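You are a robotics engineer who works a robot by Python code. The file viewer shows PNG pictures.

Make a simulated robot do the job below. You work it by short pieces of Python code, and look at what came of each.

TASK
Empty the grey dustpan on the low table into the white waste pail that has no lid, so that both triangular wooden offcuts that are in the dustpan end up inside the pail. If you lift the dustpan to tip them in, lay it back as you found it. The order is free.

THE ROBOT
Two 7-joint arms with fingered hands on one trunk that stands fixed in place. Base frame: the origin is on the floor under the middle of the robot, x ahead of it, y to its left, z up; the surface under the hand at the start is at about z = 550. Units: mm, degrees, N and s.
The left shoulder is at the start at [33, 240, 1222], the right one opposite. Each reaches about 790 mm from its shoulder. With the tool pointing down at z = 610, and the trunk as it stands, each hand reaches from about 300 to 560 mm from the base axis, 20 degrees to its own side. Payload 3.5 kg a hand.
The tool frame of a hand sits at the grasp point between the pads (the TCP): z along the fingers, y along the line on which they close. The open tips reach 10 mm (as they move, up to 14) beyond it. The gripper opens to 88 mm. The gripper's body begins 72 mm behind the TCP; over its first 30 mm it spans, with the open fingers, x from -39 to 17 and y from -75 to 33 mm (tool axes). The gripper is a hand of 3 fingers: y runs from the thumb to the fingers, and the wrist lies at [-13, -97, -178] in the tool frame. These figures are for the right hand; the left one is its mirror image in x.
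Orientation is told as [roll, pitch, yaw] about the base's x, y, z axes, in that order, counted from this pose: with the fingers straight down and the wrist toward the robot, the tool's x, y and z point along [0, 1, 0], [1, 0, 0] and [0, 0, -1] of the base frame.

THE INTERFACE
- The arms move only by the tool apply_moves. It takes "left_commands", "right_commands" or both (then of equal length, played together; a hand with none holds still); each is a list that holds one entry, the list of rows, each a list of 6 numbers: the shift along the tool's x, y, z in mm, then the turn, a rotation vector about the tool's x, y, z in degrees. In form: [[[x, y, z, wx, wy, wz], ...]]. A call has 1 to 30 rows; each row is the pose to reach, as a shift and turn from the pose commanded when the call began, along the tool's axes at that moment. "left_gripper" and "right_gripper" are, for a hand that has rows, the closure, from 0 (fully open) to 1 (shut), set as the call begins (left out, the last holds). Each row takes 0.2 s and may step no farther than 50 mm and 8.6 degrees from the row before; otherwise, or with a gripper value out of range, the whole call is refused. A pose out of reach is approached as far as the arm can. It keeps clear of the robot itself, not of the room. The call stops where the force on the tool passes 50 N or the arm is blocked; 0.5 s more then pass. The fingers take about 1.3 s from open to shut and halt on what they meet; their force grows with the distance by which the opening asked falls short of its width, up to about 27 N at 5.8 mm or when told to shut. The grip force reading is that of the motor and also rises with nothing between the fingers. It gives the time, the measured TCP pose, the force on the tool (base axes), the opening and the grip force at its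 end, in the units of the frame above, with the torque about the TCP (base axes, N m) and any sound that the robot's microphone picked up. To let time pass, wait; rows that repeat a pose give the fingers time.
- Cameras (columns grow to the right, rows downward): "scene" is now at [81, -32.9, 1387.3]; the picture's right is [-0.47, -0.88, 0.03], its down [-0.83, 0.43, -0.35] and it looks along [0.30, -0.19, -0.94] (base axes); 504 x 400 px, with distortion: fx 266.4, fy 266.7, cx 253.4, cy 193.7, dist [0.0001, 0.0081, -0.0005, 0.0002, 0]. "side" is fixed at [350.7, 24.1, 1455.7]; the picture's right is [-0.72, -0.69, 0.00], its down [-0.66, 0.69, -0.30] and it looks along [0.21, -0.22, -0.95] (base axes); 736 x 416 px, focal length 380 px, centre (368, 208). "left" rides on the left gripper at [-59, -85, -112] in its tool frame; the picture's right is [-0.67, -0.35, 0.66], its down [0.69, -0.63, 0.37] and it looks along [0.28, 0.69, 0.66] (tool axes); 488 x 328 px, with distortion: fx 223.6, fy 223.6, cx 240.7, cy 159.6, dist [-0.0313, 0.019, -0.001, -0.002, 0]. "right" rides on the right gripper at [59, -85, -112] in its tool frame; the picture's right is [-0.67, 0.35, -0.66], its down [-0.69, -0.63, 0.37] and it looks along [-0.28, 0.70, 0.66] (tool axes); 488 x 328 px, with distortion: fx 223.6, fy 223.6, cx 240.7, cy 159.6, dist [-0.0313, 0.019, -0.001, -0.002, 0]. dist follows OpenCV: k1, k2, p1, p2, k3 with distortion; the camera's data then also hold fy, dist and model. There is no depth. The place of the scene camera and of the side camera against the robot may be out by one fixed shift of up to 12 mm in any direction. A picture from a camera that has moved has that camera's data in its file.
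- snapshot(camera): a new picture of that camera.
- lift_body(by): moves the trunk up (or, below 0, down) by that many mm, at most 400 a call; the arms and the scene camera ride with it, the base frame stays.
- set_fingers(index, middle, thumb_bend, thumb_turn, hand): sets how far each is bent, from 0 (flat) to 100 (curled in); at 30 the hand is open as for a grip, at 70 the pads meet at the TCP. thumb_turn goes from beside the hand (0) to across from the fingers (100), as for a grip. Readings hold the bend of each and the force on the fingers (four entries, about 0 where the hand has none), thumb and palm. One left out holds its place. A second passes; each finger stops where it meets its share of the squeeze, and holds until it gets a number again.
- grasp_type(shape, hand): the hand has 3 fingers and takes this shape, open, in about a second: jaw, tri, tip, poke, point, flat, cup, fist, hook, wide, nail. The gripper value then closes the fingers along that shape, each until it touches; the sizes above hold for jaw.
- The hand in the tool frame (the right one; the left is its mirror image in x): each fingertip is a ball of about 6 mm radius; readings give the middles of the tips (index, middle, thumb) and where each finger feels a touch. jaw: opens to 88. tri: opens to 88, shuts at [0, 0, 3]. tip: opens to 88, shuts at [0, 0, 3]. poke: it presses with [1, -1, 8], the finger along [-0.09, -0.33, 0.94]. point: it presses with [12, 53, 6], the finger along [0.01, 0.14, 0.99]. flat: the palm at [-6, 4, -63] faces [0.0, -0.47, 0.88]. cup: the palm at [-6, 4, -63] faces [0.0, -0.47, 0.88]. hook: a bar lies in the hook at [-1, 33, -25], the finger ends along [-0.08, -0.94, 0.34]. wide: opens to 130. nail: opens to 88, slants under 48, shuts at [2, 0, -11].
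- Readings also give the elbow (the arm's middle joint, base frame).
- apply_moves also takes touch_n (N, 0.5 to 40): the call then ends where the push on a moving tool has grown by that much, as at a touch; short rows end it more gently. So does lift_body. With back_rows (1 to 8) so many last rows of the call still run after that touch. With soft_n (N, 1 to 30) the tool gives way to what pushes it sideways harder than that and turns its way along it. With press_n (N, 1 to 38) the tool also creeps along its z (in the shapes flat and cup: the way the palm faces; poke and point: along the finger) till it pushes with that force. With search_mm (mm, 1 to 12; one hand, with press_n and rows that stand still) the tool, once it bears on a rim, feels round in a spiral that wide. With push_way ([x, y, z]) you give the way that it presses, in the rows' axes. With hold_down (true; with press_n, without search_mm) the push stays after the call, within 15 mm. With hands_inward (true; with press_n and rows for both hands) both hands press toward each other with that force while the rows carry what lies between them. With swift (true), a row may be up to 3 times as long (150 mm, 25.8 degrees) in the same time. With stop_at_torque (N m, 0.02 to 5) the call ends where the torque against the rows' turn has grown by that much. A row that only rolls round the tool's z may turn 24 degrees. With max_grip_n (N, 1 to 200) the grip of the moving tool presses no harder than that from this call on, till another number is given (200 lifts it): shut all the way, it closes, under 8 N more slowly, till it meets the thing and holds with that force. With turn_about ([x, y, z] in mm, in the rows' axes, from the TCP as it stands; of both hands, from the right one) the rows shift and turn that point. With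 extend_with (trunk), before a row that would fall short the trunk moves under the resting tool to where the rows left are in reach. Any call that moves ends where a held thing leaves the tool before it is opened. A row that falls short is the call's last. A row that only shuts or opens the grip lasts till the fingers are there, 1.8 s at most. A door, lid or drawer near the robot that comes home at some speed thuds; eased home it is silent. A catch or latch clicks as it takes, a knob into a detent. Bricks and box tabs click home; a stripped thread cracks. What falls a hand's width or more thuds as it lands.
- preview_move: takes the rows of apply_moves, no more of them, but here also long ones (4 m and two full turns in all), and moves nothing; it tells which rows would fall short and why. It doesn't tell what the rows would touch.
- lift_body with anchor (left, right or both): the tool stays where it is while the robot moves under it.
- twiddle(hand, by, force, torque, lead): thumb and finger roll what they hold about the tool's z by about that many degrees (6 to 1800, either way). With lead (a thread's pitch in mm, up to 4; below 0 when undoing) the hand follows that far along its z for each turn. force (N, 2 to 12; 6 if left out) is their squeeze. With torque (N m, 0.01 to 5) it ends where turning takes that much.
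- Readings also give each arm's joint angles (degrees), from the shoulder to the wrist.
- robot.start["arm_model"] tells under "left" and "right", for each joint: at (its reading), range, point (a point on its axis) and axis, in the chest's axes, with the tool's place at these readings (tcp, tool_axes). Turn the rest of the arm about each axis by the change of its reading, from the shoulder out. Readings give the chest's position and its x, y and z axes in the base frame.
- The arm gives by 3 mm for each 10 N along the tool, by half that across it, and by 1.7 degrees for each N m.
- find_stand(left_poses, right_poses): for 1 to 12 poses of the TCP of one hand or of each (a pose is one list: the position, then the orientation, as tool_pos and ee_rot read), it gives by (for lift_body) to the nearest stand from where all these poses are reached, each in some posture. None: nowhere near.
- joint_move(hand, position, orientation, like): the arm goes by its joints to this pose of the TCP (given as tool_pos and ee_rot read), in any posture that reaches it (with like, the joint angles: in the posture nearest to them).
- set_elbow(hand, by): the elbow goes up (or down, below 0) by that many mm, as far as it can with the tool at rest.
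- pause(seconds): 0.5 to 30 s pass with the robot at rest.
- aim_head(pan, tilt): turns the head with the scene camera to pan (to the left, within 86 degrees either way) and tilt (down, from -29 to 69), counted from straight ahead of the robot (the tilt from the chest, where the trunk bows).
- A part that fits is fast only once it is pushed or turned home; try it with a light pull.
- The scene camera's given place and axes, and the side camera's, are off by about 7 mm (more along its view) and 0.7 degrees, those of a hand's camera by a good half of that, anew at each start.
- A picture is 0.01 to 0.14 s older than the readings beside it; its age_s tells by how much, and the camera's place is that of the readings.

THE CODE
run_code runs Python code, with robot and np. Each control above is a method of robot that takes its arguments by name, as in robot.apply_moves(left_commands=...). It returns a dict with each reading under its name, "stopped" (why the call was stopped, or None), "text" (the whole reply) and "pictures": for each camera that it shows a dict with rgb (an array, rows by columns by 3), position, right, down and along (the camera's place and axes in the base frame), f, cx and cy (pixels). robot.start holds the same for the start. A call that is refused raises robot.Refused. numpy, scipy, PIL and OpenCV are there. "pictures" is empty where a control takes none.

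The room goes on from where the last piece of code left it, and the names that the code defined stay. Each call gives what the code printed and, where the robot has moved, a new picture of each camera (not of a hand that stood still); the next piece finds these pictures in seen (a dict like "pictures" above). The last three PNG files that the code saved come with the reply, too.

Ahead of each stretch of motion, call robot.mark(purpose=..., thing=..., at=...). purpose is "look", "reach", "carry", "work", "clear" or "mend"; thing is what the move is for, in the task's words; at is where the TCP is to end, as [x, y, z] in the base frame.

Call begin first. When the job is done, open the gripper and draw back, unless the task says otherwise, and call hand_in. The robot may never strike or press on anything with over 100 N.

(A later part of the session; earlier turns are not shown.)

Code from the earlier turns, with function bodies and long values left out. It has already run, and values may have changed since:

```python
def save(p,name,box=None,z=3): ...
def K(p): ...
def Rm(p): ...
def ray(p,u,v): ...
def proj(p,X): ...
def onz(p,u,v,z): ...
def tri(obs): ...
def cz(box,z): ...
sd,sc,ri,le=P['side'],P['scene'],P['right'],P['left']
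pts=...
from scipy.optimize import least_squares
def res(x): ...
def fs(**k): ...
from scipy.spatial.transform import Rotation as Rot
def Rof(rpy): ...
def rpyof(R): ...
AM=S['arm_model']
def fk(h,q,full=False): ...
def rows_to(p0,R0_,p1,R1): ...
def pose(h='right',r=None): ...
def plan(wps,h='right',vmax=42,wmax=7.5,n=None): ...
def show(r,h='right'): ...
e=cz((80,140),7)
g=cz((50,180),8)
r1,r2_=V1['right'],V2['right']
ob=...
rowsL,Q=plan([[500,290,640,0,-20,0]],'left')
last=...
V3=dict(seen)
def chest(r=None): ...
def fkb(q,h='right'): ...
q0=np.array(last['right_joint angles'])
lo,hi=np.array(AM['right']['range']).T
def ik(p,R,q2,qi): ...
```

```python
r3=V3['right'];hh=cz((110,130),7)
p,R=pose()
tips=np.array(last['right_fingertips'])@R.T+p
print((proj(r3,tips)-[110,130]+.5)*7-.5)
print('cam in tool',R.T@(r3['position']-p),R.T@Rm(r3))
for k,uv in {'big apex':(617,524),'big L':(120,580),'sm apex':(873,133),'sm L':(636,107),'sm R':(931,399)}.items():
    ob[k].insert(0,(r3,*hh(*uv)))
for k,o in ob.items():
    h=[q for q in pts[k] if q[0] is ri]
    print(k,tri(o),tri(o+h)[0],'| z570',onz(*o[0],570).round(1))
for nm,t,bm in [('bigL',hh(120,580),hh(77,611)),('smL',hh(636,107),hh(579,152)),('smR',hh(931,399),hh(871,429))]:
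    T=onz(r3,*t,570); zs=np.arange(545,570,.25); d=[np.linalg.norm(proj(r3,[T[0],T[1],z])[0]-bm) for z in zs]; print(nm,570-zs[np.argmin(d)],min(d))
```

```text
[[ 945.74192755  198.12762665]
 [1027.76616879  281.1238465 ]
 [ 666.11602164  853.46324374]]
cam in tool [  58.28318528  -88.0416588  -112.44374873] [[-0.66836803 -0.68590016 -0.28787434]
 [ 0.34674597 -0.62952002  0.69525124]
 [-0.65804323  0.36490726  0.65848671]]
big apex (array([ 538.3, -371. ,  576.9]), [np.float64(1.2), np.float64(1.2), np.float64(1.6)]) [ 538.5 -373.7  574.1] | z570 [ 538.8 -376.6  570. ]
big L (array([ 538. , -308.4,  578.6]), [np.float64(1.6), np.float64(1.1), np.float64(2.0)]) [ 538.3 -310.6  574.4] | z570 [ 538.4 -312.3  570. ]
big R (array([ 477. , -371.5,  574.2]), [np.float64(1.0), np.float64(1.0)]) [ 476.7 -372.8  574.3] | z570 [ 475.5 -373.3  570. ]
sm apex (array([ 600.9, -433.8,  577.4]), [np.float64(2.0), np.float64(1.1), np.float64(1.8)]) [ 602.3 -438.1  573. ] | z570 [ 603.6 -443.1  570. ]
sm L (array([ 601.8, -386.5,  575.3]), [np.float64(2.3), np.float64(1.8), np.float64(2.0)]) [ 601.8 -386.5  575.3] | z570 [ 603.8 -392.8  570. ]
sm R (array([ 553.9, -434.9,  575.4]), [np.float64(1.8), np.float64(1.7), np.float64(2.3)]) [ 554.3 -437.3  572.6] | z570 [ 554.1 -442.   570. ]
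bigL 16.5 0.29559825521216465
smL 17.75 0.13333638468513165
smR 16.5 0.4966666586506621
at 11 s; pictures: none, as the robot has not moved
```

```python
# tool poses belonging to each right-hand picture (camera's given mount is constant)
Mt=R.T@(r3['position']-p); MR=R.T@Rm(r3)
def toolof(pic):
    Rt=Rm(pic)@np.linalg.inv(MR); return pic['position']-Rt@Mt,Rt
def adj(pic,x):
    pt,Rt=toolof(pic); Rc=Rt@Rot.from_rotvec(np.radians(x[3:6])).as_matrix()@MR
    q=dict(pic);q['position']=pt+Rt@(Mt+x[:3]);q['right'],q['down'],q['along']=Rc.T;return q
def adjf(pic,x):
    Rc=Rot.from_rotvec(np.radians(x[3:6])).as_matrix()@Rm(pic)
    q=dict(pic);q['position']=pic['position']+x[:3];q['right'],q['down'],q['along']=Rc.T;return q
OB={k:list(v) for k,v in pts.items()}
for k,o in ob.items(): OB[k]+=o
OB['rib3']=[(r3,*hh(107,412)),(r2_,*e(158,470)),(r1,*g(196,436))]
OB['rib4']=[(r3,*hh(265,255)),(r2_,*e(301,327)),(r1,*g(316,316))]
OB['rib5']=[(r3,*hh(397,126)),(r2_,*e(426,207)),(r1,*g(420,210))]
names=list(OB); X0=np.array([tri(OB[k])[0] for k in names])
tipobs=[(last['right_fingertips'][0],hh(962,250)),(last['right_fingertips'][1],hh(1047,333)),(last['right_fingertips'][2],hh(670,930))]
def cams(x): 
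    d={id(q):adj(q,x[:6]) for q in (ri,r1,r2_,r3)}
    d[id(sd)]=adjf(sd,x[6:12]);d[id(sc)]=adjf(sc,x[12:18]);d[id(le)]=adjf(le,x[18:24]);return d
def res(x,wt=1):
    d=cams(x);X=x[24:].reshape(-1,3);o=[]
    for k,Xi in zip(names,X):
        for pic,u,v in OB[k]: o+=list((proj(d[id(pic)],Xi)[0]-[u,v])/0.6)
    for t,uv in tipobs: o+=list(wt*(proj(d[id(r3)],R@np.array(t)+p)[0]-uv)/1.5)
    o+=list(x[:3]/3)+list(x[3:6]/.35)+list(x[6:9]/7)+list(x[9:12]/.6)+list(x[12:15]/7)+list(x[15:18]/.6)+list(x[18:21]/3)+list(x[21:24]/.35)
    return np.array(o)
for wt in (0,1):
    s=least_squares(res,np.r_[np.zeros(24),X0.ravel()],args=(wt,),loss='soft_l1');xs=s.x
    print(wt,xs[:24].round(1).reshape(4,6),np.sqrt((s.fun**2).mean()))
    XX=dict(zip(names,xs[24:].reshape(-1,3)))
    for k in names: print('  ',k,XX[k].round(1))
```

```text
0 [[ 3.2  6.5 -0.1  0.3 -0.6 -0.3]
 [ 4.1 -4.4 -9.7  0.1  0.1  0. ]
 [-1.2 -0.5  2.7 -0.4 -0.1  0.3]
 [ 0.4 -2.4  0.  -0.7 -0.   0.1]] 0.7662762309082022
   hole [ 682.8 -240.8  612.9]
   near back top [ 518.3 -237.2  600.1]
   near back bot [ 516.1 -236.4  557.3]
   far back top [ 688.4 -406.6  601.3]
   far lip [ 540.4 -560.   551.8]
   near lip [ 369.4 -387.7  556.9]
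   big apex [ 542.9 -374.8  576.7]
   big L [ 542.4 -312.6  575.4]
   big R [ 480.7 -375.4  575.7]
   sm apex [ 605.7 -437.5  577.4]
   sm L [ 605.5 -389.1  576.9]
   sm R [ 558.5 -437.9  576.5]
   table far left [ 858.5 -393.1  555.6]
   table near left [478.4 -19.1 551.1]
   rib3 [ 564.  -316.3  565.1]
   rib4 [ 585.9 -338.3  560.5]
   rib5 [ 606.7 -359.1  560.3]
1 [[ 4.4  4.9  1.   0.2 -0.6 -0.4]
 [ 3.9 -3.3 -9.1  0.2  0.1  0.1]
 [-2.1  0.2  2.9 -0.3 -0.1  0.4]
 [-0.2 -1.5 -0.2 -0.6  0.   0.2]] 0.7705014471812591
   hole [ 683.1 -238.9  611.2]
   near back top [ 518.3 -235.6  598.3]
   near back bot [ 516.  -234.8  555.4]
   far back top [ 689.  -404.9  599.5]
   far lip [ 540.8 -558.7  550.1]
   near lip [ 369.2 -386.7  554.8]
   big apex [ 543.1 -373.3  574.9]
   big L [ 542.5 -311.   573.5]
   big R [ 480.7 -374.   573.9]
   sm apex [ 606.1 -435.9  575.9]
   sm L [ 605.8 -387.4  575.4]
   sm R [ 558.8 -436.6  574.9]
   table far left [ 858.9 -390.9  554.4]
   table near left [477.9 -16.9 549.2]
   rib3 [ 564.2 -314.7  562.9]
   rib4 [ 586.1 -336.6  558.6]
   rib5 [ 607.  -357.4  558.6]
at 11 s; pictures: none, as the robot has not moved
```

```python
camx=xs[:6].copy()
robot.mark(purpose='reach',thing='large triangular wooden offcut',at=[527,-356,571])
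last=robot.set_elbow(hand='right',by=140);print(last['text'])
```

```text
time_s: 12.5
left_tool_pos: [500.8, 290.8, 572.8]
left_ee_rot: [-0.4, -19.9, 0.1]
left_wrist_force: [0.9, 0.2, -0.1]
left_torque: [0.01, 0.0, -0.03]
left_grip_width: 87.4
left_grip_force: 0.0
left_shape: jaw
left_bend: [30.0, 30.0, 30.0, 97.0]
left_finger forces: [0.0, 0.1, 0.0, 0.1, 0.0, 0.1]
left_fingertips: [[-5.4, 49.0, 2.5], [8.8, 50.2, 2.1], [-0.1, -50.6, 0.9]]
left_joint angles: [5.7, 42.7, -3.9, 133.9, 19.7, -61.9, 58.0]
left_elbow: [93.7, 443.0, 679.9]
right_tool_pos: [527.9, -357.7, 639.9]
right_ee_rot: [-0.3, -0.1, -44.7]
right_wrist_force: [0.8, -0.3, 0.4]
right_torque: [0.0, 0.01, -0.02]
right_grip_width: 66.1
right_grip_force: 0.1
right_shape: jaw
right_bend: [40.0, 40.0, 40.0, 99.0]
right_finger forces: [0.1, 0.0, 0.0, 0.1, 0.1, 0.1]
right_fingertips: [[5.3, 39.1, 3.5], [-8.8, 38.7, 2.9], [-0.1, -40.3, 2.9]]
right_joint angles: [34.6, 62.1, -7.9, 128.8, 76.1, -133.7, 131.1]
right_elbow: [243.9, -487.5, 748.8]
trunk travel left (down, up): [-27.0, 428.0]
chest position: [113.0, -0.6, 916.9]
chest axes: [[0.8857, 0.0001, -0.4643], [0.0, 1.0, 0.0001], [0.4643, -0.0001, 0.8857]]
head pan, tilt: [-27.8, 66.2]
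at 13 s; pictures: scene, side
```

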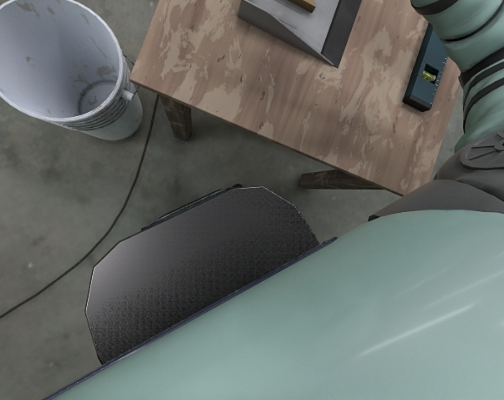

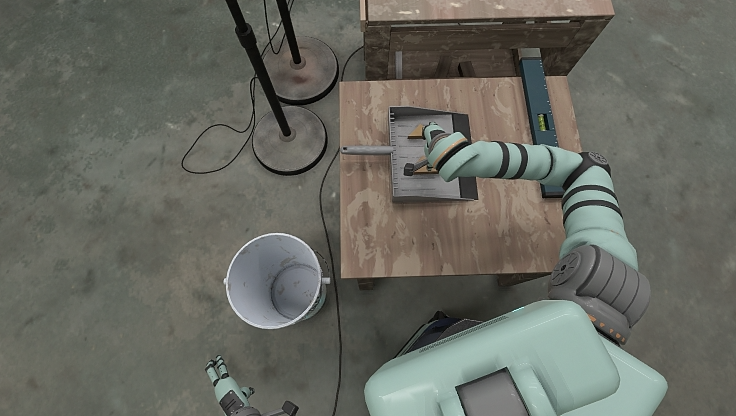

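```python
rows,Q=plan([[527.3,-355.7,572,0,0,-44.6]],n=6)
print(np.round(rows,1))
last=robot.apply_moves(right_commands=[rows],touch_n=4);show(last)
V4=last['pictures'];save(V4['right'],'a.png',(140,100,330,300),6)
```

```text
[[ 0.1 -0.2  5.8  0.   0.  -0. ]
 [ 0.4 -0.5 18.6  0.   0.1 -0. ]
 [ 0.7 -1.  33.9  0.   0.2 -0.1]
 [ 1.  -1.4 49.3  0.1  0.2 -0.1]
 [ 1.2 -1.8 62.1  0.1  0.3 -0.1]
 [ 1.4 -2.  67.9  0.1  0.3 -0.1]]
{'stopped': None, 'time_s': 15.6, 'right_tool_pos': [527.1, -355.2, 573.4], 'right_ee_rot': [0.2, 0.3, -44.6], 'right_wrist_force': [0.7, -1.2, -0.2], 'right_grip_width': 66.1, 'right_grip_force': 0.0, 'right_finger forces': [0.0, 0.0, 0.0, 0.0, 0.0, 0.0], 'right_fingertips': [[5.3, 39.1, 3.5], [-8.8, 38.7, 2.9], [-0.1, -40.3, 2.9]], 'right_elbow': [225.0, -474.6, 724.6], 'right_joint angles': [30.3, 57.8, -13.9, 123.1, 58.1, -118.4, 123.1]}
Traceback (most recent call last):
  File "code19", line 5, in <module>
    V4=last['pictures'];save(V4['right'],'a.png',(140,100,330,300),6)
                             ~~^^^^^^^^^
KeyError: 'right'
at 16 s; pictures: scene, right, side
```

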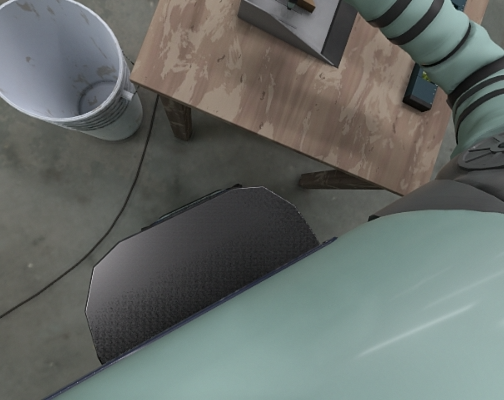

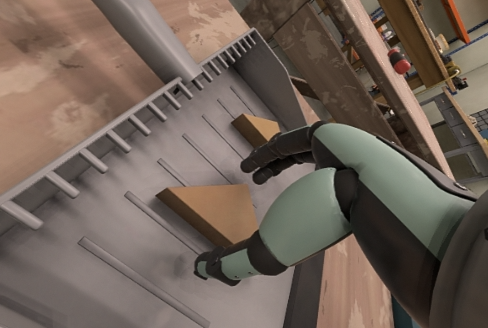

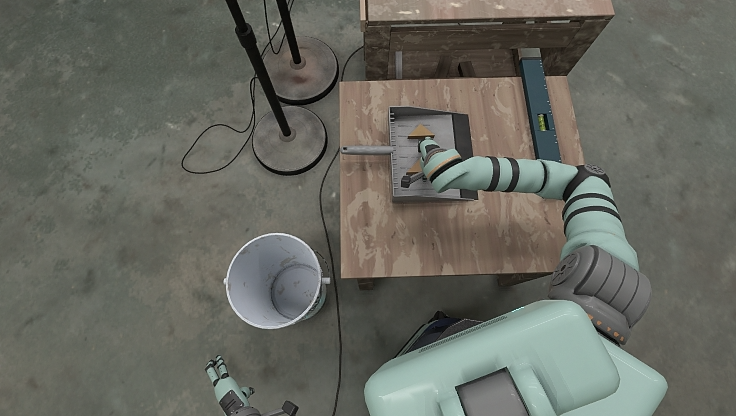

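```python
V4=dict(seen);r4=V4['right'];save(r4,'a.png',(140,100,330,300),6)
r4a=adj(r4,camx)
for k in ['big apex','big L','big R','sm L','rib3','rib4','rib5']: print(k,((proj(r4a,XX[k])[0]-[140,100]+.5)*6-.5).round())
```

```text
big apex [662. 521.]
big L [174. 551.]
big R [ 786. 1070.]
sm L [635.  91.]
rib3 [138. 370.]
rib4 [279. 221.]
rib5 [394. 102.]
at 16 s; pictures: a.png
```

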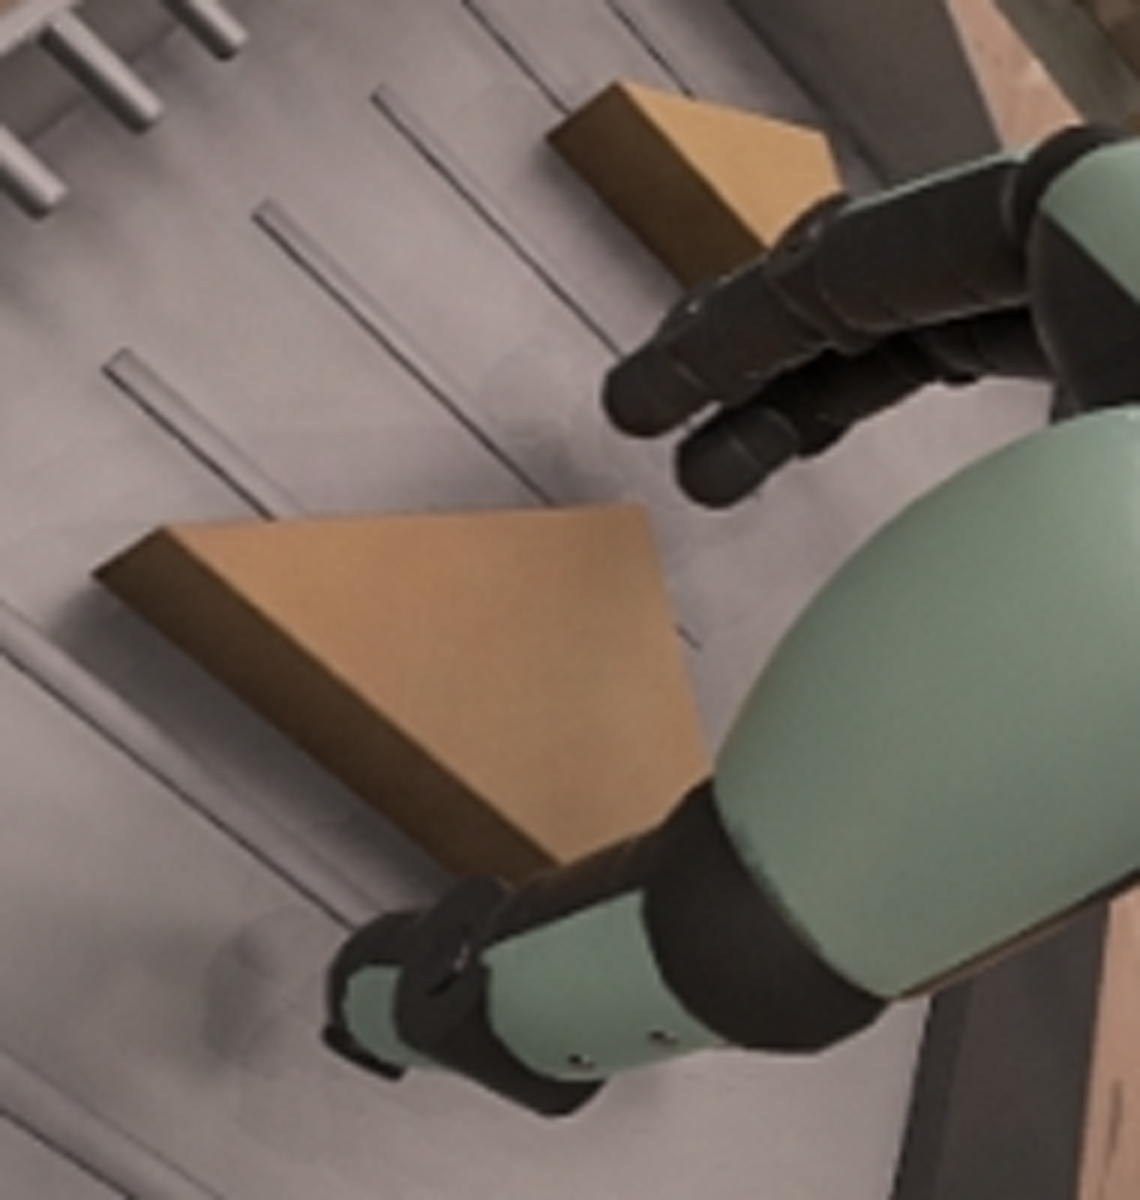

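```python
m4=cz((140,100),6)
for k,uv in {'big apex':(645,505),'big L':(163,524),'sm L':(620,82),'sm apex':(823,131),'rib3':(116,360),'rib4':(262,208),'rib5':(380,92)}.items(): OB[k].append((r4,*m4(*uv)))
OB['big Lb']=[(r4,*m4(92,575)),(r3,*hh(77,611)),(r2_,*e(130,636))]
OB['sm Lb']=[(r4,*m4(546,137)),(r3,*hh(579,152)),(r2_,*e(594,218))]
names=list(OB); X0=np.array([tri(OB[k])[0] for k in names])
HP=[ri,r1,r2_,r3,r4]
def cams(x): 
    d={id(q):adj(q,x[:6]) for q in HP}
    d[id(sd)]=adjf(sd,x[6:12]);d[id(sc)]=adjf(sc,x[12:18]);d[id(le)]=adjf(le,x[18:24]);return d
s=least_squares(res,np.r_[xs[:24],X0.ravel()],args=(1,),loss='soft_l1');xs=s.x;camx=xs[:6].copy()
print(xs[:24].round(1).reshape(4,6),np.sqrt((s.fun**2).mean()))
XX=dict(zip(names,xs[24:].reshape(-1,3)))
p4,R4=pose();print(R4.T@(r4['position']-p4))
for k in names: print('  ',k,XX[k].round(1),(R4.T@(XX[k]-p4)).round(1))
```

```text
[[ 3.5  4.6  0.8 -0.  -0.1 -0.2]
 [ 3.7 -2.9 -8.6  0.2 -0.   0. ]
 [-1.8  0.7  3.7 -0.2 -0.2  0.3]
 [ 0.4 -1.5  0.5 -0.4 -0.1  0.1]] 1.0642947749336855
[  58.61136579  -84.54711347 -112.95496184]
   hole [ 684.4 -238.1  611.8] [194.   29.6 -37.8]
   near back top [ 519.6 -234.5  598.5] [ 80.7 -90.2 -24.3]
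   near back bot [ 517.4 -233.5  555.6] [ 79.8 -92.3  18.6]
   far back top [ 690.4 -404.5  599. ] [ 79.6 150.8 -26.1]
   far lip [ 542.  -558.5  548.5] [-134.4  153.4   23.6]
   near lip [ 370.4 -385.9  552.2] [-132.   -89.9   21.2]
   big apex [ 544.8 -373.   573.2] [-0.2 25.1  0.1]
   big L [ 543.9 -310.1  573.8] [ 43.9 -19.7  -0.1]
   big R [ 481.9 -373.   573.1] [-44.4 -19.6   0.2]
   sm apex [ 608.6 -436.5  573.1] [ -0.7 115.1  -0.4]
   sm L [ 607.5 -387.   574.1] [33.8 79.6 -1. ]
   sm R [ 559.2 -435.5  575. ] [-34.6  79.2  -2.2]
   table far left [ 860.6 -390.7  554.2] [208.8 262.5  18.5]
   table near left [479.1 -15.4 551.7] [ 208.1 -272.6   23.9]
   rib3 [ 566.4 -314.3  559.8] [56.6 -0.7 13.8]
   rib4 [ 588.  -335.8  557.7] [56.5 29.8 15.7]
   rib5 [ 608.6 -356.7  557.9] [56.1 59.2 15.4]
   big Lb [ 543.3 -309.4  559.8] [ 43.9 -20.5  13.8]
   sm Lb [ 606.9 -386.6  557.9] [33.6 78.9 15.2]
at 16 s; pictures: none, as the robot has not moved
```

```python
last=robot.apply_moves(right_commands=[[[0.8,0,4,0,0,0]]],touch_n=4);show(last)
last=robot.apply_moves(right_commands=[[[0,0,0,0,0,0]]],right_gripper=1,max_grip_n=12);print(last['text'])
```

```text
{'stopped': None, 'time_s': 16.1, 'right_tool_pos': [527.7, -356.0, 570.3], 'right_ee_rot': [0.2, 0.2, -44.6], 'right_wrist_force': [-0.1, 1.0, -0.2], 'right_grip_width': 66.1, 'right_grip_force': 0.2, 'right_finger forces': [0.1, 0.0, 0.0, 0.0, 0.0, 0.0], 'right_fingertips': [[5.3, 39.1, 3.5], [-8.8, 38.7, 2.9], [-0.1, -40.3, 2.9]], 'right_elbow': [222.1, -478.1, 722.5], 'right_joint angles': [30.1, 57.6, -14.3, 122.9, 57.3, -117.9, 122.9]}
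time_s: 18.9
left_tool_pos: [500.6, 290.9, 572.8]
left_ee_rot: [-0.4, -19.9, 0.1]
left_wrist_force: [0.7, -0.4, -0.9]
left_mean force: [-0.27, -0.11, -0.05]
left_torque: [-0.01, -0.01, 0.02]
left_grip_width: 87.4
left_grip_force: 0.0
left_shape: jaw
left_bend: [30.0, 30.0, 30.0, 97.0]
left_finger forces: [0.1, 0.1, 0.0, 0.1, 0.0, 0.1]
left_fingertips: [[-5.4, 49.0, 2.5], [8.8, 50.2, 2.1], [-0.1, -50.6, 0.9]]
left_joint angles: [5.7, 42.7, -3.9, 133.9, 19.7, -61.9, 58.0]
left_elbow: [93.7, 443.0, 679.9]
right_tool_pos: [528.6, -356.5, 570.1]
right_ee_rot: [0.2, 0.2, -44.6]
right_wrist_force: [-0.4, 0.5, 0.8]
right_mean force: [-0.03, -0.01, 0.06]
right_torque: [-0.01, -0.05, 0.02]
right_grip_width: 31.6
right_grip_force: 12.3
right_shape: jaw
right_bend: [57.0, 55.0, 55.0, 100.0]
right_finger forces: [6.9, 5.6, 0.1, 0.1, 11.7, 0.1]
right_fingertips: [[4.6, 20.4, 4.0], [-9.8, 23.6, 2.9], [0.1, -24.8, 3.5]]
right_touch: [[3.0, 17.3, 3.6], [-7.7, 19.9, 3.6], [0.0, -20.9, 3.2]]
right_joint angles: [30.1, 57.7, -14.2, 122.8, 57.2, -117.6, 122.7]
right_elbow: [221.3, -477.8, 720.5]
right joints allow a turn about the tool's z of: [30.0, -70.0]
trunk travel left (down, up): [-27.0, 428.0]
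chest position: [112.6, -0.5, 917.1]
chest axes: [[0.886, 0.0, -0.4638], [0.0, 1.0, 0.0], [0.4638, 0.0, 0.886]]
head pan, tilt: [-27.8, 66.2]
at 19 s; pictures: scene, right, side
```

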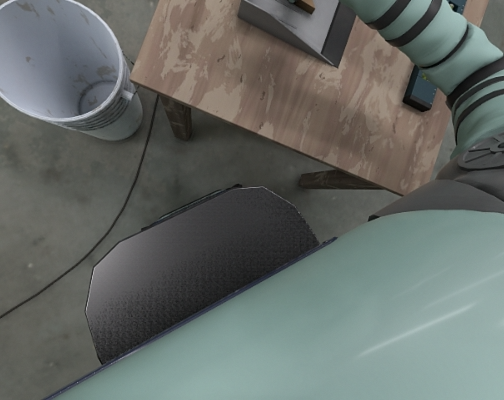

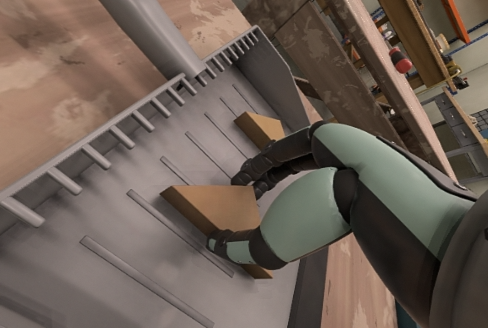

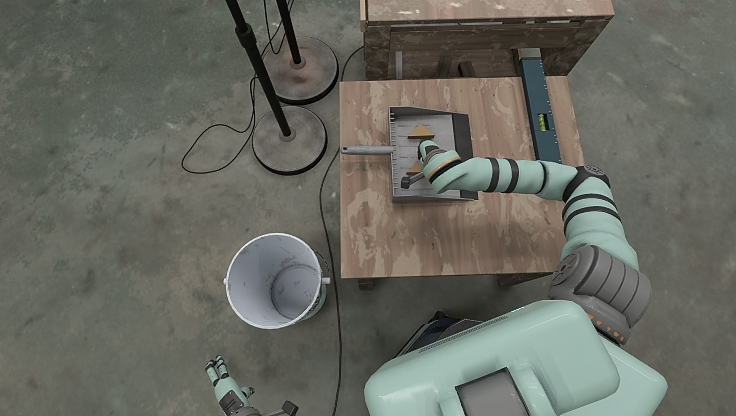

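```python
U=np.array([.7071,-.7071,0]);Vv=np.array([.7071,.7071,0])
def dtable(X):
    u,v,z=X@U,X@Vv,X[...,2]
    return np.sqrt(np.maximum(0,np.maximum(347-u,u-890))**2+np.maximum(0,np.maximum(v-330,-310-v))**2+np.maximum(0,z-553)**2)
def clearance(Q,q2s=(15,35,55)):
    for q2 in q2s:
        q=np.array(last['right_joint angles']);out=[]
        for w in Q:
            def f(qq):
                pp,RR,_=fkb(qq);return np.r_[pp-w[:3],np.degrees(Rot.from_matrix(Rof(w[3:]).T@RR).as_rotvec())*3,(qq[1]-q2)*.02]
            q=least_squares(f,np.clip(q,lo+.1,hi-.1),bounds=(lo,hi),max_nfev=30).x
            pp,RR,pt=fkb(q);t=np.linspace(0,1,12)[:,None]
            out.append((int(dtable(pt[3]+(pt[5]-pt[3])*t).min()),int(dtable(pt[5]+(pt[6]+RR[:,2]*40-pt[5])*t).min()),int(dtable(pp))))
        print(q2,out,q.round())
REL=[622,100,490,0,-15,25]
rows,Q=plan([[529,-354,635,0,0,-44],[545,-250,665,0,-2,-28],[595,0,620,0,-10,12],REL]);print(len(rows));print(Q.round())
print(robot.preview_move(right_commands=[rows])['text'])
clearance(Q[::2].tolist() and np.vstack([Q[::2],Q[-1]]))
```

```text
20
[[ 529. -356.  570.    0.    0.  -45.]
 [ 529. -356.  586.    0.    0.  -45.]
 [ 529. -356.  616.    0.    0.  -44.]
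 [ 529. -353.  638.    0.   -0.  -44.]
 [ 532. -331.  651.    0.   -0.  -40.]
 [ 538. -293.  661.    0.   -1.  -35.]
 [ 544. -255.  665.    0.   -2.  -29.]
 [ 550. -223.  664.    0.   -3.  -24.]
 [ 556. -190.  662.    0.   -4.  -18.]
 [ 562. -156.  658.    0.   -5.  -13.]
 [ 569. -122.  653.    0.   -6.   -7.]
 [ 575.  -89.  646.    0.   -7.   -2.]
 [ 582.  -57.  639.    0.   -8.    3.]
 [ 588.  -28.  630.    0.   -9.    8.]
 [ 594.   -2.  621.    0.  -10.   12.]
 [ 600.   21.  608.    0.  -11.   15.]
 [ 606.   42.  587.    0.  -12.   18.]
 [ 611.   62.  560.    0.  -13.   20.]
 [ 616.   80.  530.    0.  -14.   23.]
 [ 620.   94.  503.    0.  -15.   24.]
 [ 622.  100.  490.    0.  -15.   25.]]
every row is in reach
right fingertips at the last pose, as now bent (base frame): [[639.0, 114.0, 491.0], [648.0, 101.0, 492.0], [601.0, 91.0, 480.0]]
15 [(104, 111, 17), (61, 157, 63), (63, 191, 98), (68, 203, 111), (72, 198, 109), (77, 187, 99), (85, 170, 95), (95, 150, 111), (103, 123, 132), (113, 95, 162), (89, 84, 180), (90, 84, 180)] [ 69.  15. -60.  75.  14. -60.  77.]
35 [(97, 111, 17), (95, 157, 63), (100, 191, 98), (108, 203, 111), (118, 198, 109), (133, 187, 99), (155, 170, 95), (178, 150, 111), (188, 123, 132), (130, 95, 162), (95, 84, 180), (95, 84, 180)] [ 88.  20. -88.  76.  22. -59. 104.]
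55 [(159, 111, 17), (162, 157, 63), (168, 191, 98), (182, 203, 111), (203, 198, 109), (234, 187, 99), (248, 170, 95), (226, 150, 111), (188, 123, 132), (130, 95, 162), (95, 84, 180), (95, 84, 180)] [ 89.  20. -90.  76.  23. -59. 106.]
at 19 s; pictures: scene, side
```

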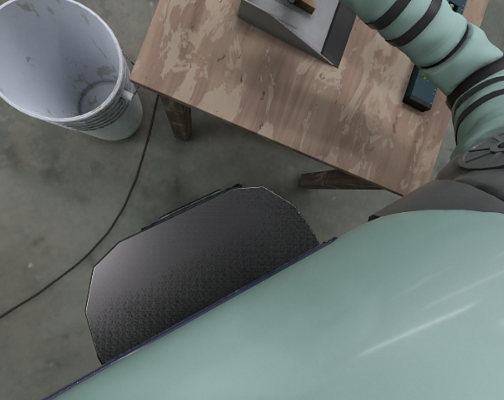

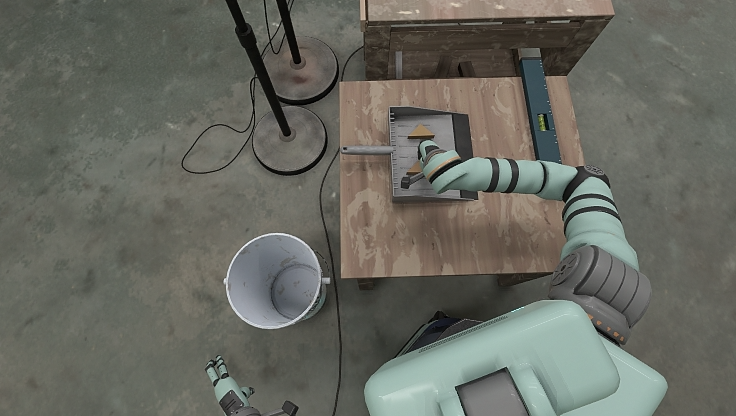

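```python
REL=[628,106,482,0,-8,25]
rows,Q=plan([[529,-354,635,0,0,-44],[545,-250,665,0,-1,-28],[598,5,620,0,-6,12],REL]);print(len(rows))
t=robot.preview_move(right_commands=[rows])['text'];print(t)
clearance(Q[-5:],(15,35))
if t.startswith('every row'):
    robot.mark(purpose='carry',thing='large triangular wooden offcut',at=REL[:3])
    last=robot.apply_moves(right_commands=[rows]);show(last);print([l for l in last['text'].split('\n') if 'reach' in l or 'sound' in l])
```

```text
20
every row is in reach
right fingertips at the last pose, as now bent (base frame): [[645.0, 120.0, 480.0], [654.0, 107.0, 482.0], [607.0, 96.0, 475.0]]
15 [(179, 132, 139), (153, 119, 154), (134, 110, 171), (113, 107, 183), (105, 105, 189)] [ 77.  14. -66.  68.  27. -61.  77.]
35 [(197, 132, 139), (171, 119, 154), (144, 110, 171), (124, 107, 183), (114, 105, 189)] [ 92.  17. -90.  68.  35. -55.  96.]
{'stopped': None, 'time_s': 24.0, 'right_tool_pos': [628.9, 105.3, 481.4], 'right_ee_rot': [0.0, -7.9, 24.8], 'right_wrist_force': [-0.8, -0.4, -0.2], 'right_grip_width': 31.5, 'right_grip_force': 12.3, 'right_finger forces': [7.5, 6.9, 0.0, 0.1, 10.7, 0.0], 'right_fingertips': [[6.1, 19.6, 3.6], [-9.8, 23.6, 2.9], [0.1, -24.8, 3.5]], 'right_elbow': [396.9, -208.6, 709.0], 'right_joint angles': [76.5, 13.3, -64.9, 68.3, 27.0, -60.9, 75.5]}
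[]
at 24 s; pictures: scene, right, side
```

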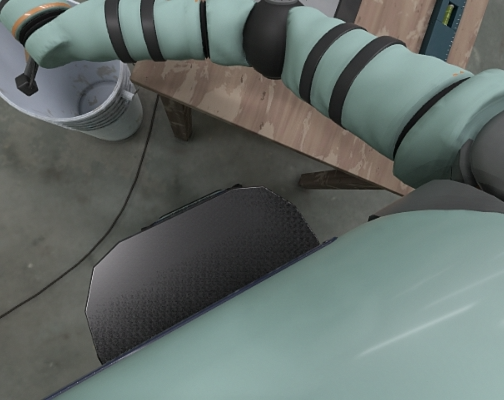

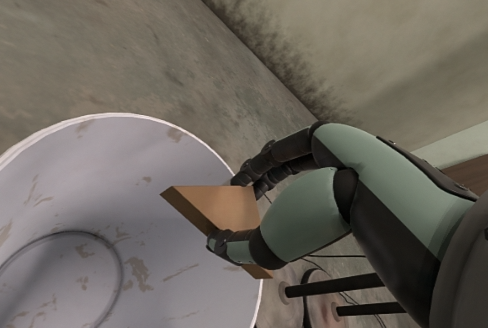

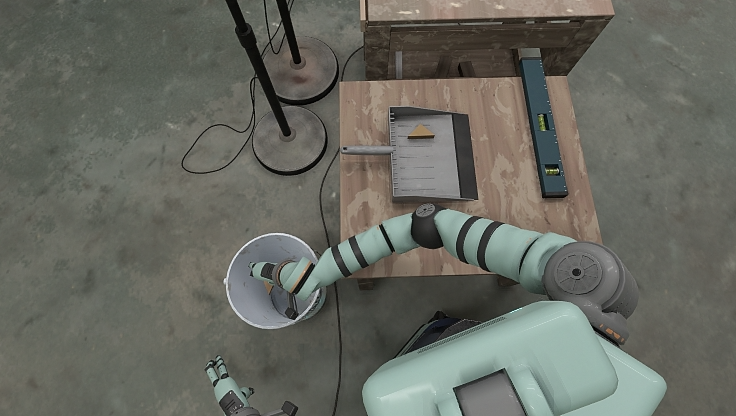

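```python
r5=adj(seen['right'],camx)
rp=np.array([onz(r5,u,v,394) for u,v in [(20,143),(70,121),(115,114),(170,124),(215,153),(261,290),(254,325)]])
f=least_squares(lambda x:np.hypot(*(rp[:,:2]-x[:2]).T)-x[2],[630,110,125]);print(f.x,f.fun.round(1))
if np.hypot(*(f.x[:2]-pose()[0][:2]))<30:
    robot.mark(purpose='clear',thing='large triangular wooden offcut',at=REL[:3])
    last=robot.apply_moves(right_commands=[[[0,0,0,0,0,0]]],right_gripper=0.36);show(last);print([l for l in last['text'].split('\n') if 'sound' in l or 'thud' in l])
```

```text
[632.93264626 112.29910207 126.32899921] [ 0.4 -0.4 -0.2  0.2  0.1 -0.4  0.3]
{'stopped': None, 'time_s': 25.3, 'right_tool_pos': [628.9, 105.3, 481.4], 'right_ee_rot': [0.0, -7.9, 24.8], 'right_wrist_force': [0.1, -0.5, -0.1], 'right_grip_width': 58.3, 'right_grip_force': 0.0, 'right_finger forces': [0.0, 0.1, 0.0, 0.0, 0.1, 0.1], 'right_fingertips': [[5.0, 33.9, 4.7], [-8.7, 34.8, 3.4], [-0.1, -34.3, 3.0]], 'right_elbow': [396.9, -208.6, 709.0], 'right_joint angles': [76.5, 13.3, -64.9, 68.3, 27.0, -60.9, 75.5]}
['heard: thud']
at 26 s; pictures: scene, right, side
```

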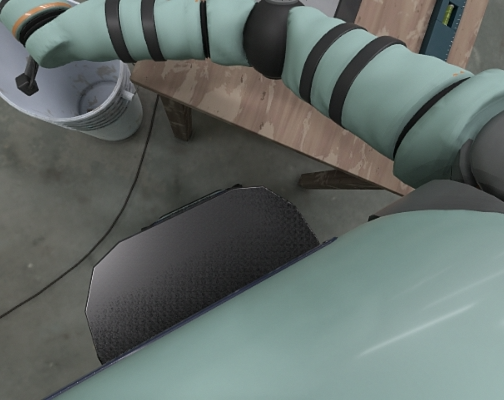

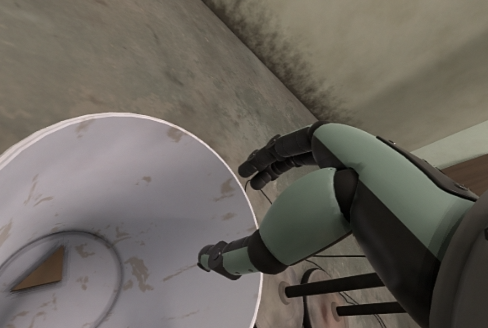

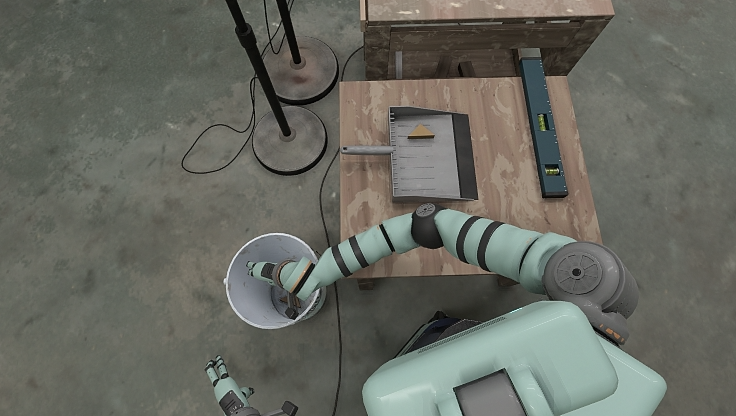

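```python
HOV=[593.7,-419.4,615,0,0,-44.6]
rows,Q=plan([[600,8,618,0,-6,12],[590,-230,680,0,-1,-25],[593,-395,660,0,0,-43],HOV]);print(len(rows))
t=robot.preview_move(right_commands=[rows])['text'];print(t)
clearance(np.vstack([Q[::3],Q[-1]]),(0,15))
if t.startswith('every row'):
    robot.mark(purpose='reach',thing='small triangular wooden offcut',at=[594,-419,570])
    last=robot.apply_moves(right_commands=[rows]);show(last);print([l for l in last['text'].split('\n') if 'reach' in l or 'heard' in l])
```

```text
19
every row is in reach
right fingertips at the last pose, as now bent (base frame): [[621.0, -438.0, 611.0], [611.0, -448.0, 611.0], [568.0, -393.0, 612.0]]
0 [(98, 106, 189), (97, 118, 149), (81, 161, 114), (79, 199, 110), (82, 219, 126), (89, 213, 119), (84, 171, 77), (89, 155, 61)] [  57.    0.   45.  109.    9. -109.   39.]
15 [(106, 106, 189), (151, 118, 149), (140, 161, 114), (118, 199, 110), (104, 219, 126), (97, 213, 119), (86, 171, 77), (77, 155, 61)] [  46.   17.   27.  109.   30. -120.   64.]
{'stopped': None, 'time_s': 30.6, 'right_tool_pos': [594.6, -417.4, 614.6], 'right_ee_rot': [0.2, -0.1, -44.3], 'right_wrist_force': [0.9, 0.0, -0.3], 'right_grip_width': 58.6, 'right_grip_force': 0.1, 'right_finger forces': [0.0, 0.0, 0.1, 0.0, 0.1, 0.0], 'right_fingertips': [[5.0, 33.9, 4.7], [-8.7, 34.8, 3.4], [-0.1, -34.3, 3.0]], 'right_elbow': [257.7, -480.5, 743.8], 'right_joint angles': [37.7, 59.6, -5.7, 109.1, 61.5, -111.7, 106.1]}
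[]
at 31 s; pictures: scene, right, side
```

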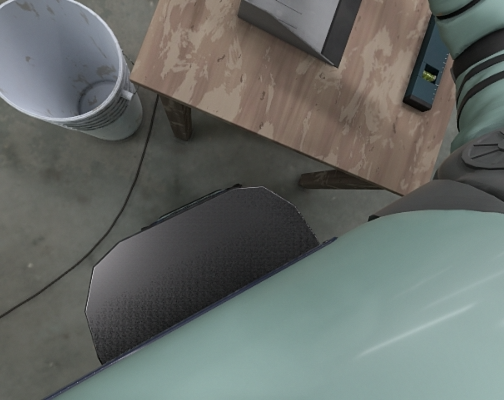

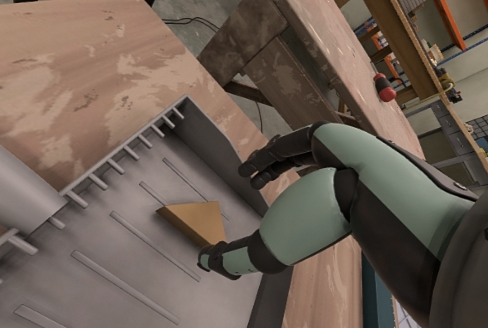

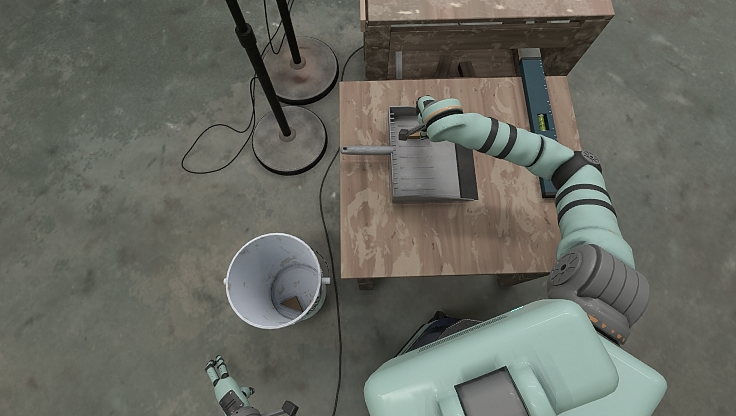

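```python
r6=seen['right'];save(r6,'a.png',(130,80,290,290),6)
pt6,Rt6=toolof(r6);r6a=adj(r6,camx)
print(pt6,pose()[0])
for k in ['sm apex','sm L','sm R','sm Lb','far back top']: print(k,((proj(r6a,XX[k])[0]-[130,80]+.5)*6-.5).round(),(Rt6.T@(XX[k]-pt6)).round(1))
```

```text
[ 595.5463163  -418.53221313  615.39534003] [ 594.6 -417.4  614.6]
sm apex [522. 725.] [-4.1 21.9 42.2]
sm L [196. 761.] [ 30.6 -13.4  41.6]
sm R [ 594. 1087.] [-37.8 -14.3  40.1]
sm Lb [140. 795.] [ 30.3 -14.1  57.7]
far back top [332.  93.] [76.  58.2 17. ]
at 31 s; pictures: a.png
```

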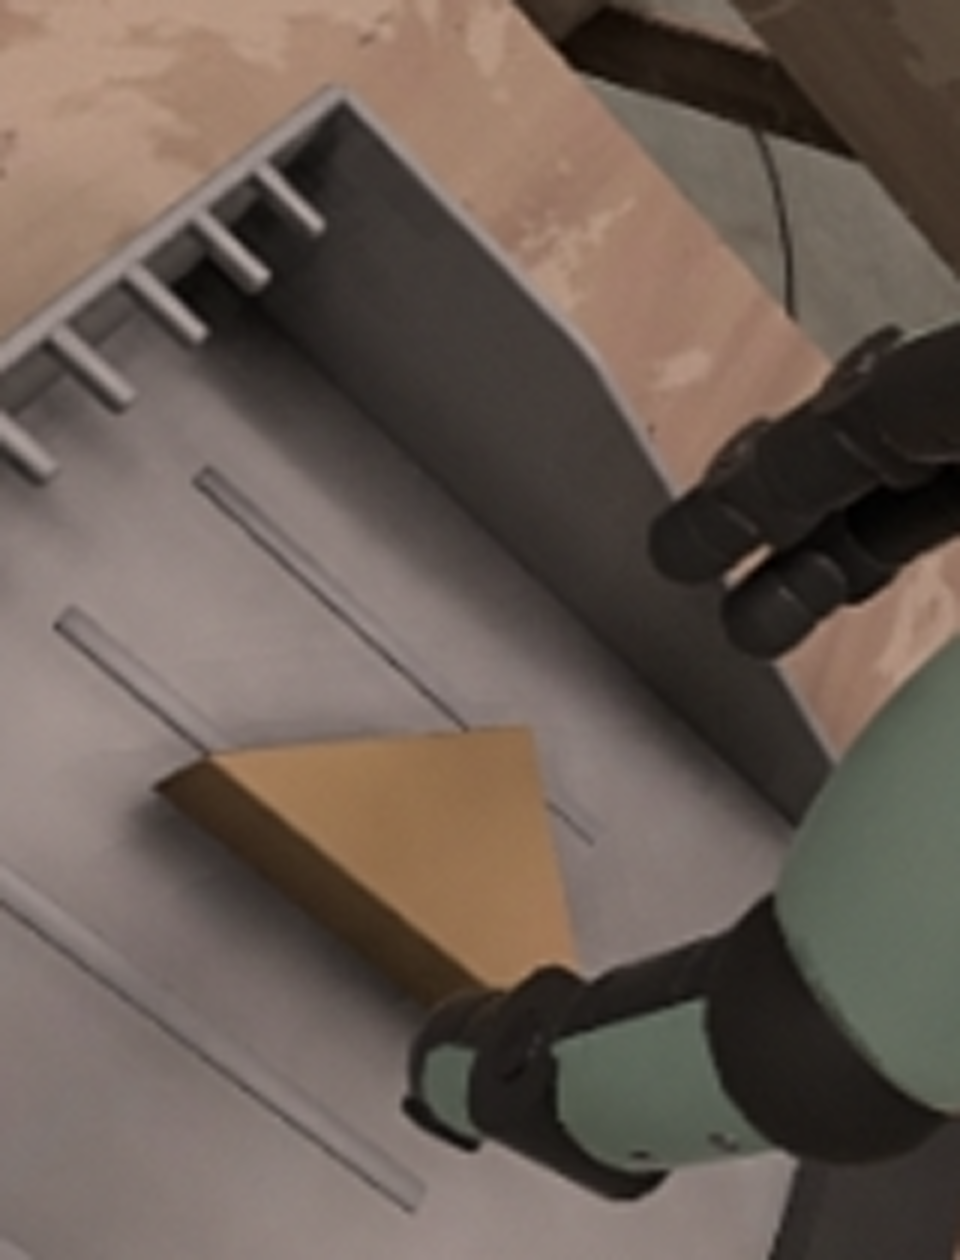

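```python
n6=cz((130,80),6)
A=Rt6.T@(onz(r6a,*n6(530,727),573.6)-pt6);L=Rt6.T@(onz(r6a,*n6(209,755),573.8)-pt6);print(A,L)
d=np.array([A[0]+2,L[1]+14.5,A[2]+3]);print(d)
rows=[list(map(float,np.r_[d[:2]*min(1,k*2),d[2]*k,0,0,0])) for k in (.15,.4,.7,.9,1)]
last=robot.apply_moves(right_commands=[rows],touch_n=4);show(last)
if not last['stopped']:
    last=robot.apply_moves(right_commands=[[[0,0,0,0,0,0]]],right_gripper=1,max_grip_n=12);show(last);print(last.get('right_touch'))
```

```text
[-5.12910714 22.12011835 41.77056144] [ 29.64910964 -11.731949    41.83816666]
[-3.12910714  2.768051   44.77056144]
{'stopped': None, 'time_s': 32.8, 'right_tool_pos': [594.0, -422.0, 569.6], 'right_ee_rot': [0.2, 0.0, -44.3], 'right_wrist_force': [0.0, -0.5, -0.5], 'right_grip_width': 58.6, 'right_grip_force': 0.0, 'right_finger forces': [0.0, 0.0, 0.0, 0.0, 0.1, 0.0], 'right_fingertips': [[5.0, 33.9, 4.7], [-8.7, 34.8, 3.4], [-0.1, -34.3, 3.0]], 'right_elbow': [245.3, -471.1, 727.2], 'right_joint angles': [35.4, 57.2, -8.7, 105.0, 53.3, -102.7, 102.8]}
{'stopped': None, 'time_s': 34.7, 'right_tool_pos': [594.3, -422.0, 569.9], 'right_ee_rot': [0.2, 0.0, -44.3], 'right_wrist_force': [-0.1, 0.4, 0.3], 'right_grip_width': 24.6, 'right_grip_force': 11.5, 'right_finger forces': [6.7, 2.8, 0.0, 0.0, 9.4, 0.1], 'right_fingertips': [[4.7, 22.5, 3.3], [-9.6, 10.8, 2.7], [0.0, -21.3, 2.1]], 'right_elbow': [245.3, -471.1, 727.2], 'right_joint angles': [35.4, 57.2, -8.6, 105.0, 53.3, -102.7, 102.8]}
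[[4.9, 18.2, 3.0], [-7.8, 9.0, 3.1], [1.0, -17.8, 1.8]]
at 35 s; pictures: scene, right, side
```

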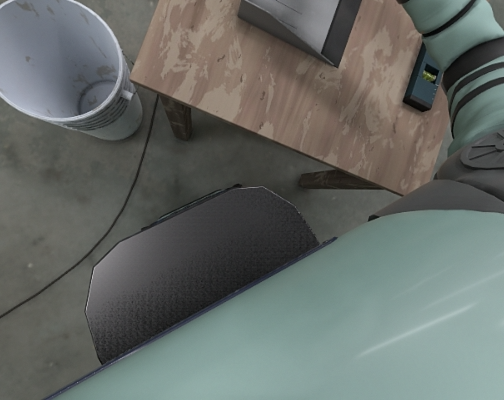

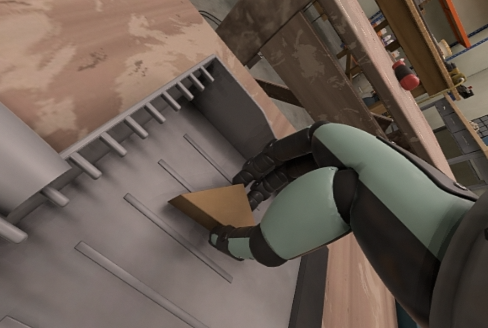

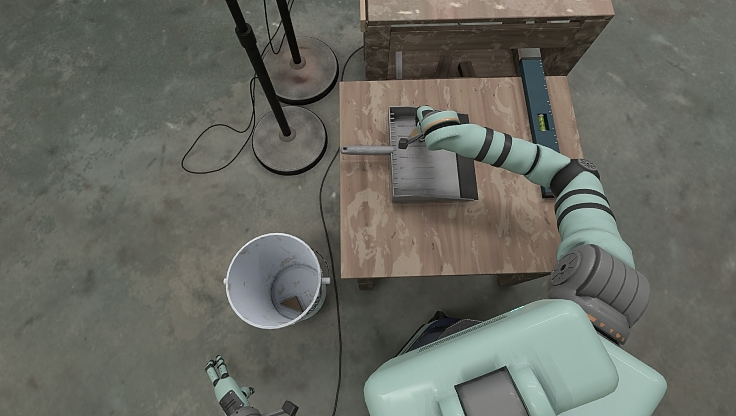

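```python
save(seen['right'],'a.png',(150,130,310,290),6)
robot.mark(purpose='carry',thing='small triangular wooden offcut',at=REL[:3])
rows,Q=plan([[592,-417,640,0,0,-44]],n=4)
last=robot.apply_moves(right_commands=[rows]);show(last);print(last.get('right_touch'))
```

```text
{'stopped': 'stopped in row 3 (right hand): the held thing left the tool; the commanded pose is now the measured one', 'time_s': 35.7, 'right_tool_pos': [593.1, -419.9, 589.5], 'right_ee_rot': [0.2, 0.0, -44.3], 'right_wrist_force': [-0.4, 0.6, 0.5], 'right_grip_width': 3.3, 'right_grip_force': 0.0, 'right_finger forces': [0.0, 0.1, 0.0, 0.0, 0.0, 0.0], 'right_fingertips': [[5.1, 11.5, 3.7], [-8.6, 3.4, 3.5], [-0.2, -9.9, 3.3]], 'right_elbow': [250.1, -475.4, 730.2], 'right_joint angles': [35.9, 57.8, -6.6, 107.1, 56.6, -106.8, 103.7]}
None
at 36 s; pictures: scene, right, side, a.png
```

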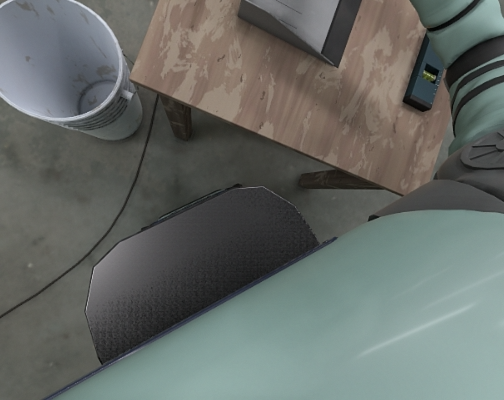

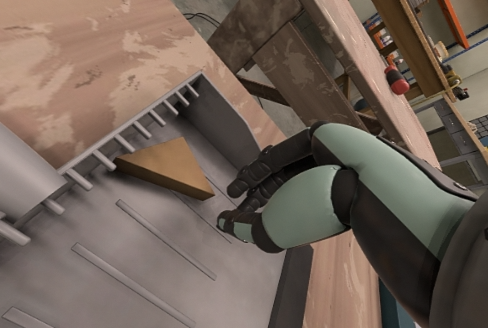

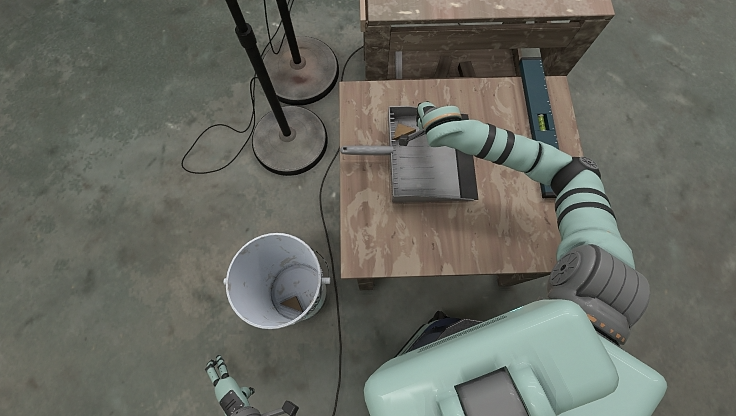

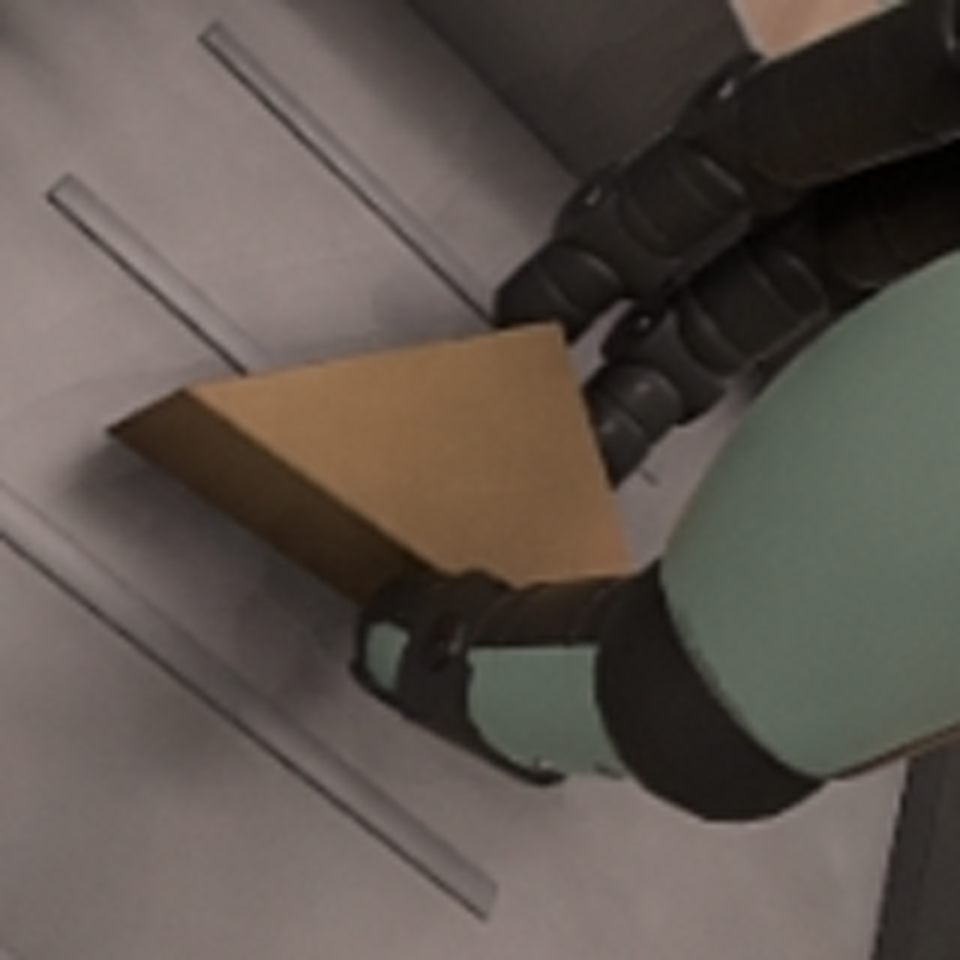

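```python
r7=seen['right'];s7=seen['side'];save(r7,'a.png',(80,60,260,240),6);save(s7,'b.png',(375,95,455,165),12)
print(last['text'])
```

```text
time_s: 35.7
left_tool_pos: [500.2, 290.6, 571.5]
left_ee_rot: [-0.4, -19.9, 0.2]
left_wrist_force: [0.8, 0.1, 0.5]
left_torque: [-0.02, -0.01, 0.01]
left_grip_width: 87.4
left_grip_force: 0.0
left_shape: jaw
left_bend: [30.0, 30.0, 30.0, 97.0]
left_finger forces: [0.0, 0.0, 0.0, 0.0, 0.1, 0.0]
left_fingertips: [[-5.4, 49.0, 2.5], [8.8, 50.2, 2.1], [-0.1, -50.6, 0.9]]
left_joint angles: [5.7, 42.7, -3.8, 134.0, 19.8, -62.0, 58.0]
left_elbow: [95.2, 443.7, 679.1]
right_tool_pos: [593.1, -419.9, 589.5]
right_ee_rot: [0.2, 0.0, -44.3]
right_wrist_force: [-0.4, 0.6, 0.5]
right_torque: [0.0, 0.03, 0.03]
right_grip_width: 3.3
right_grip_force: 0.0
right_shape: jaw
right_bend: [64.0, 70.0, 68.0, 100.0]
right_finger forces: [0.0, 0.1, 0.0, 0.0, 0.0, 0.0]
right_fingertips: [[5.1, 11.5, 3.7], [-8.6, 3.4, 3.5], [-0.2, -9.9, 3.3]]
right_joint angles: [35.9, 57.8, -6.6, 107.1, 56.6, -106.8, 103.7]
right_elbow: [250.1, -475.4, 730.2]
right joints allow a turn about the tool's z of: [50.0, -300.0]
trunk travel left (down, up): [-26.0, 429.0]
chest position: [113.1, 0.1, 917.3]
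chest axes: [[0.8852, 0.0002, -0.4653], [0.0, 1.0, 0.0005], [0.4653, -0.0005, 0.8852]]
head pan, tilt: [-27.8, 66.2]
stopped in row 3 (right hand): the held thing left the tool; the commanded pose is now the measured one
at 36 s; pictures: a.png, b.png
```

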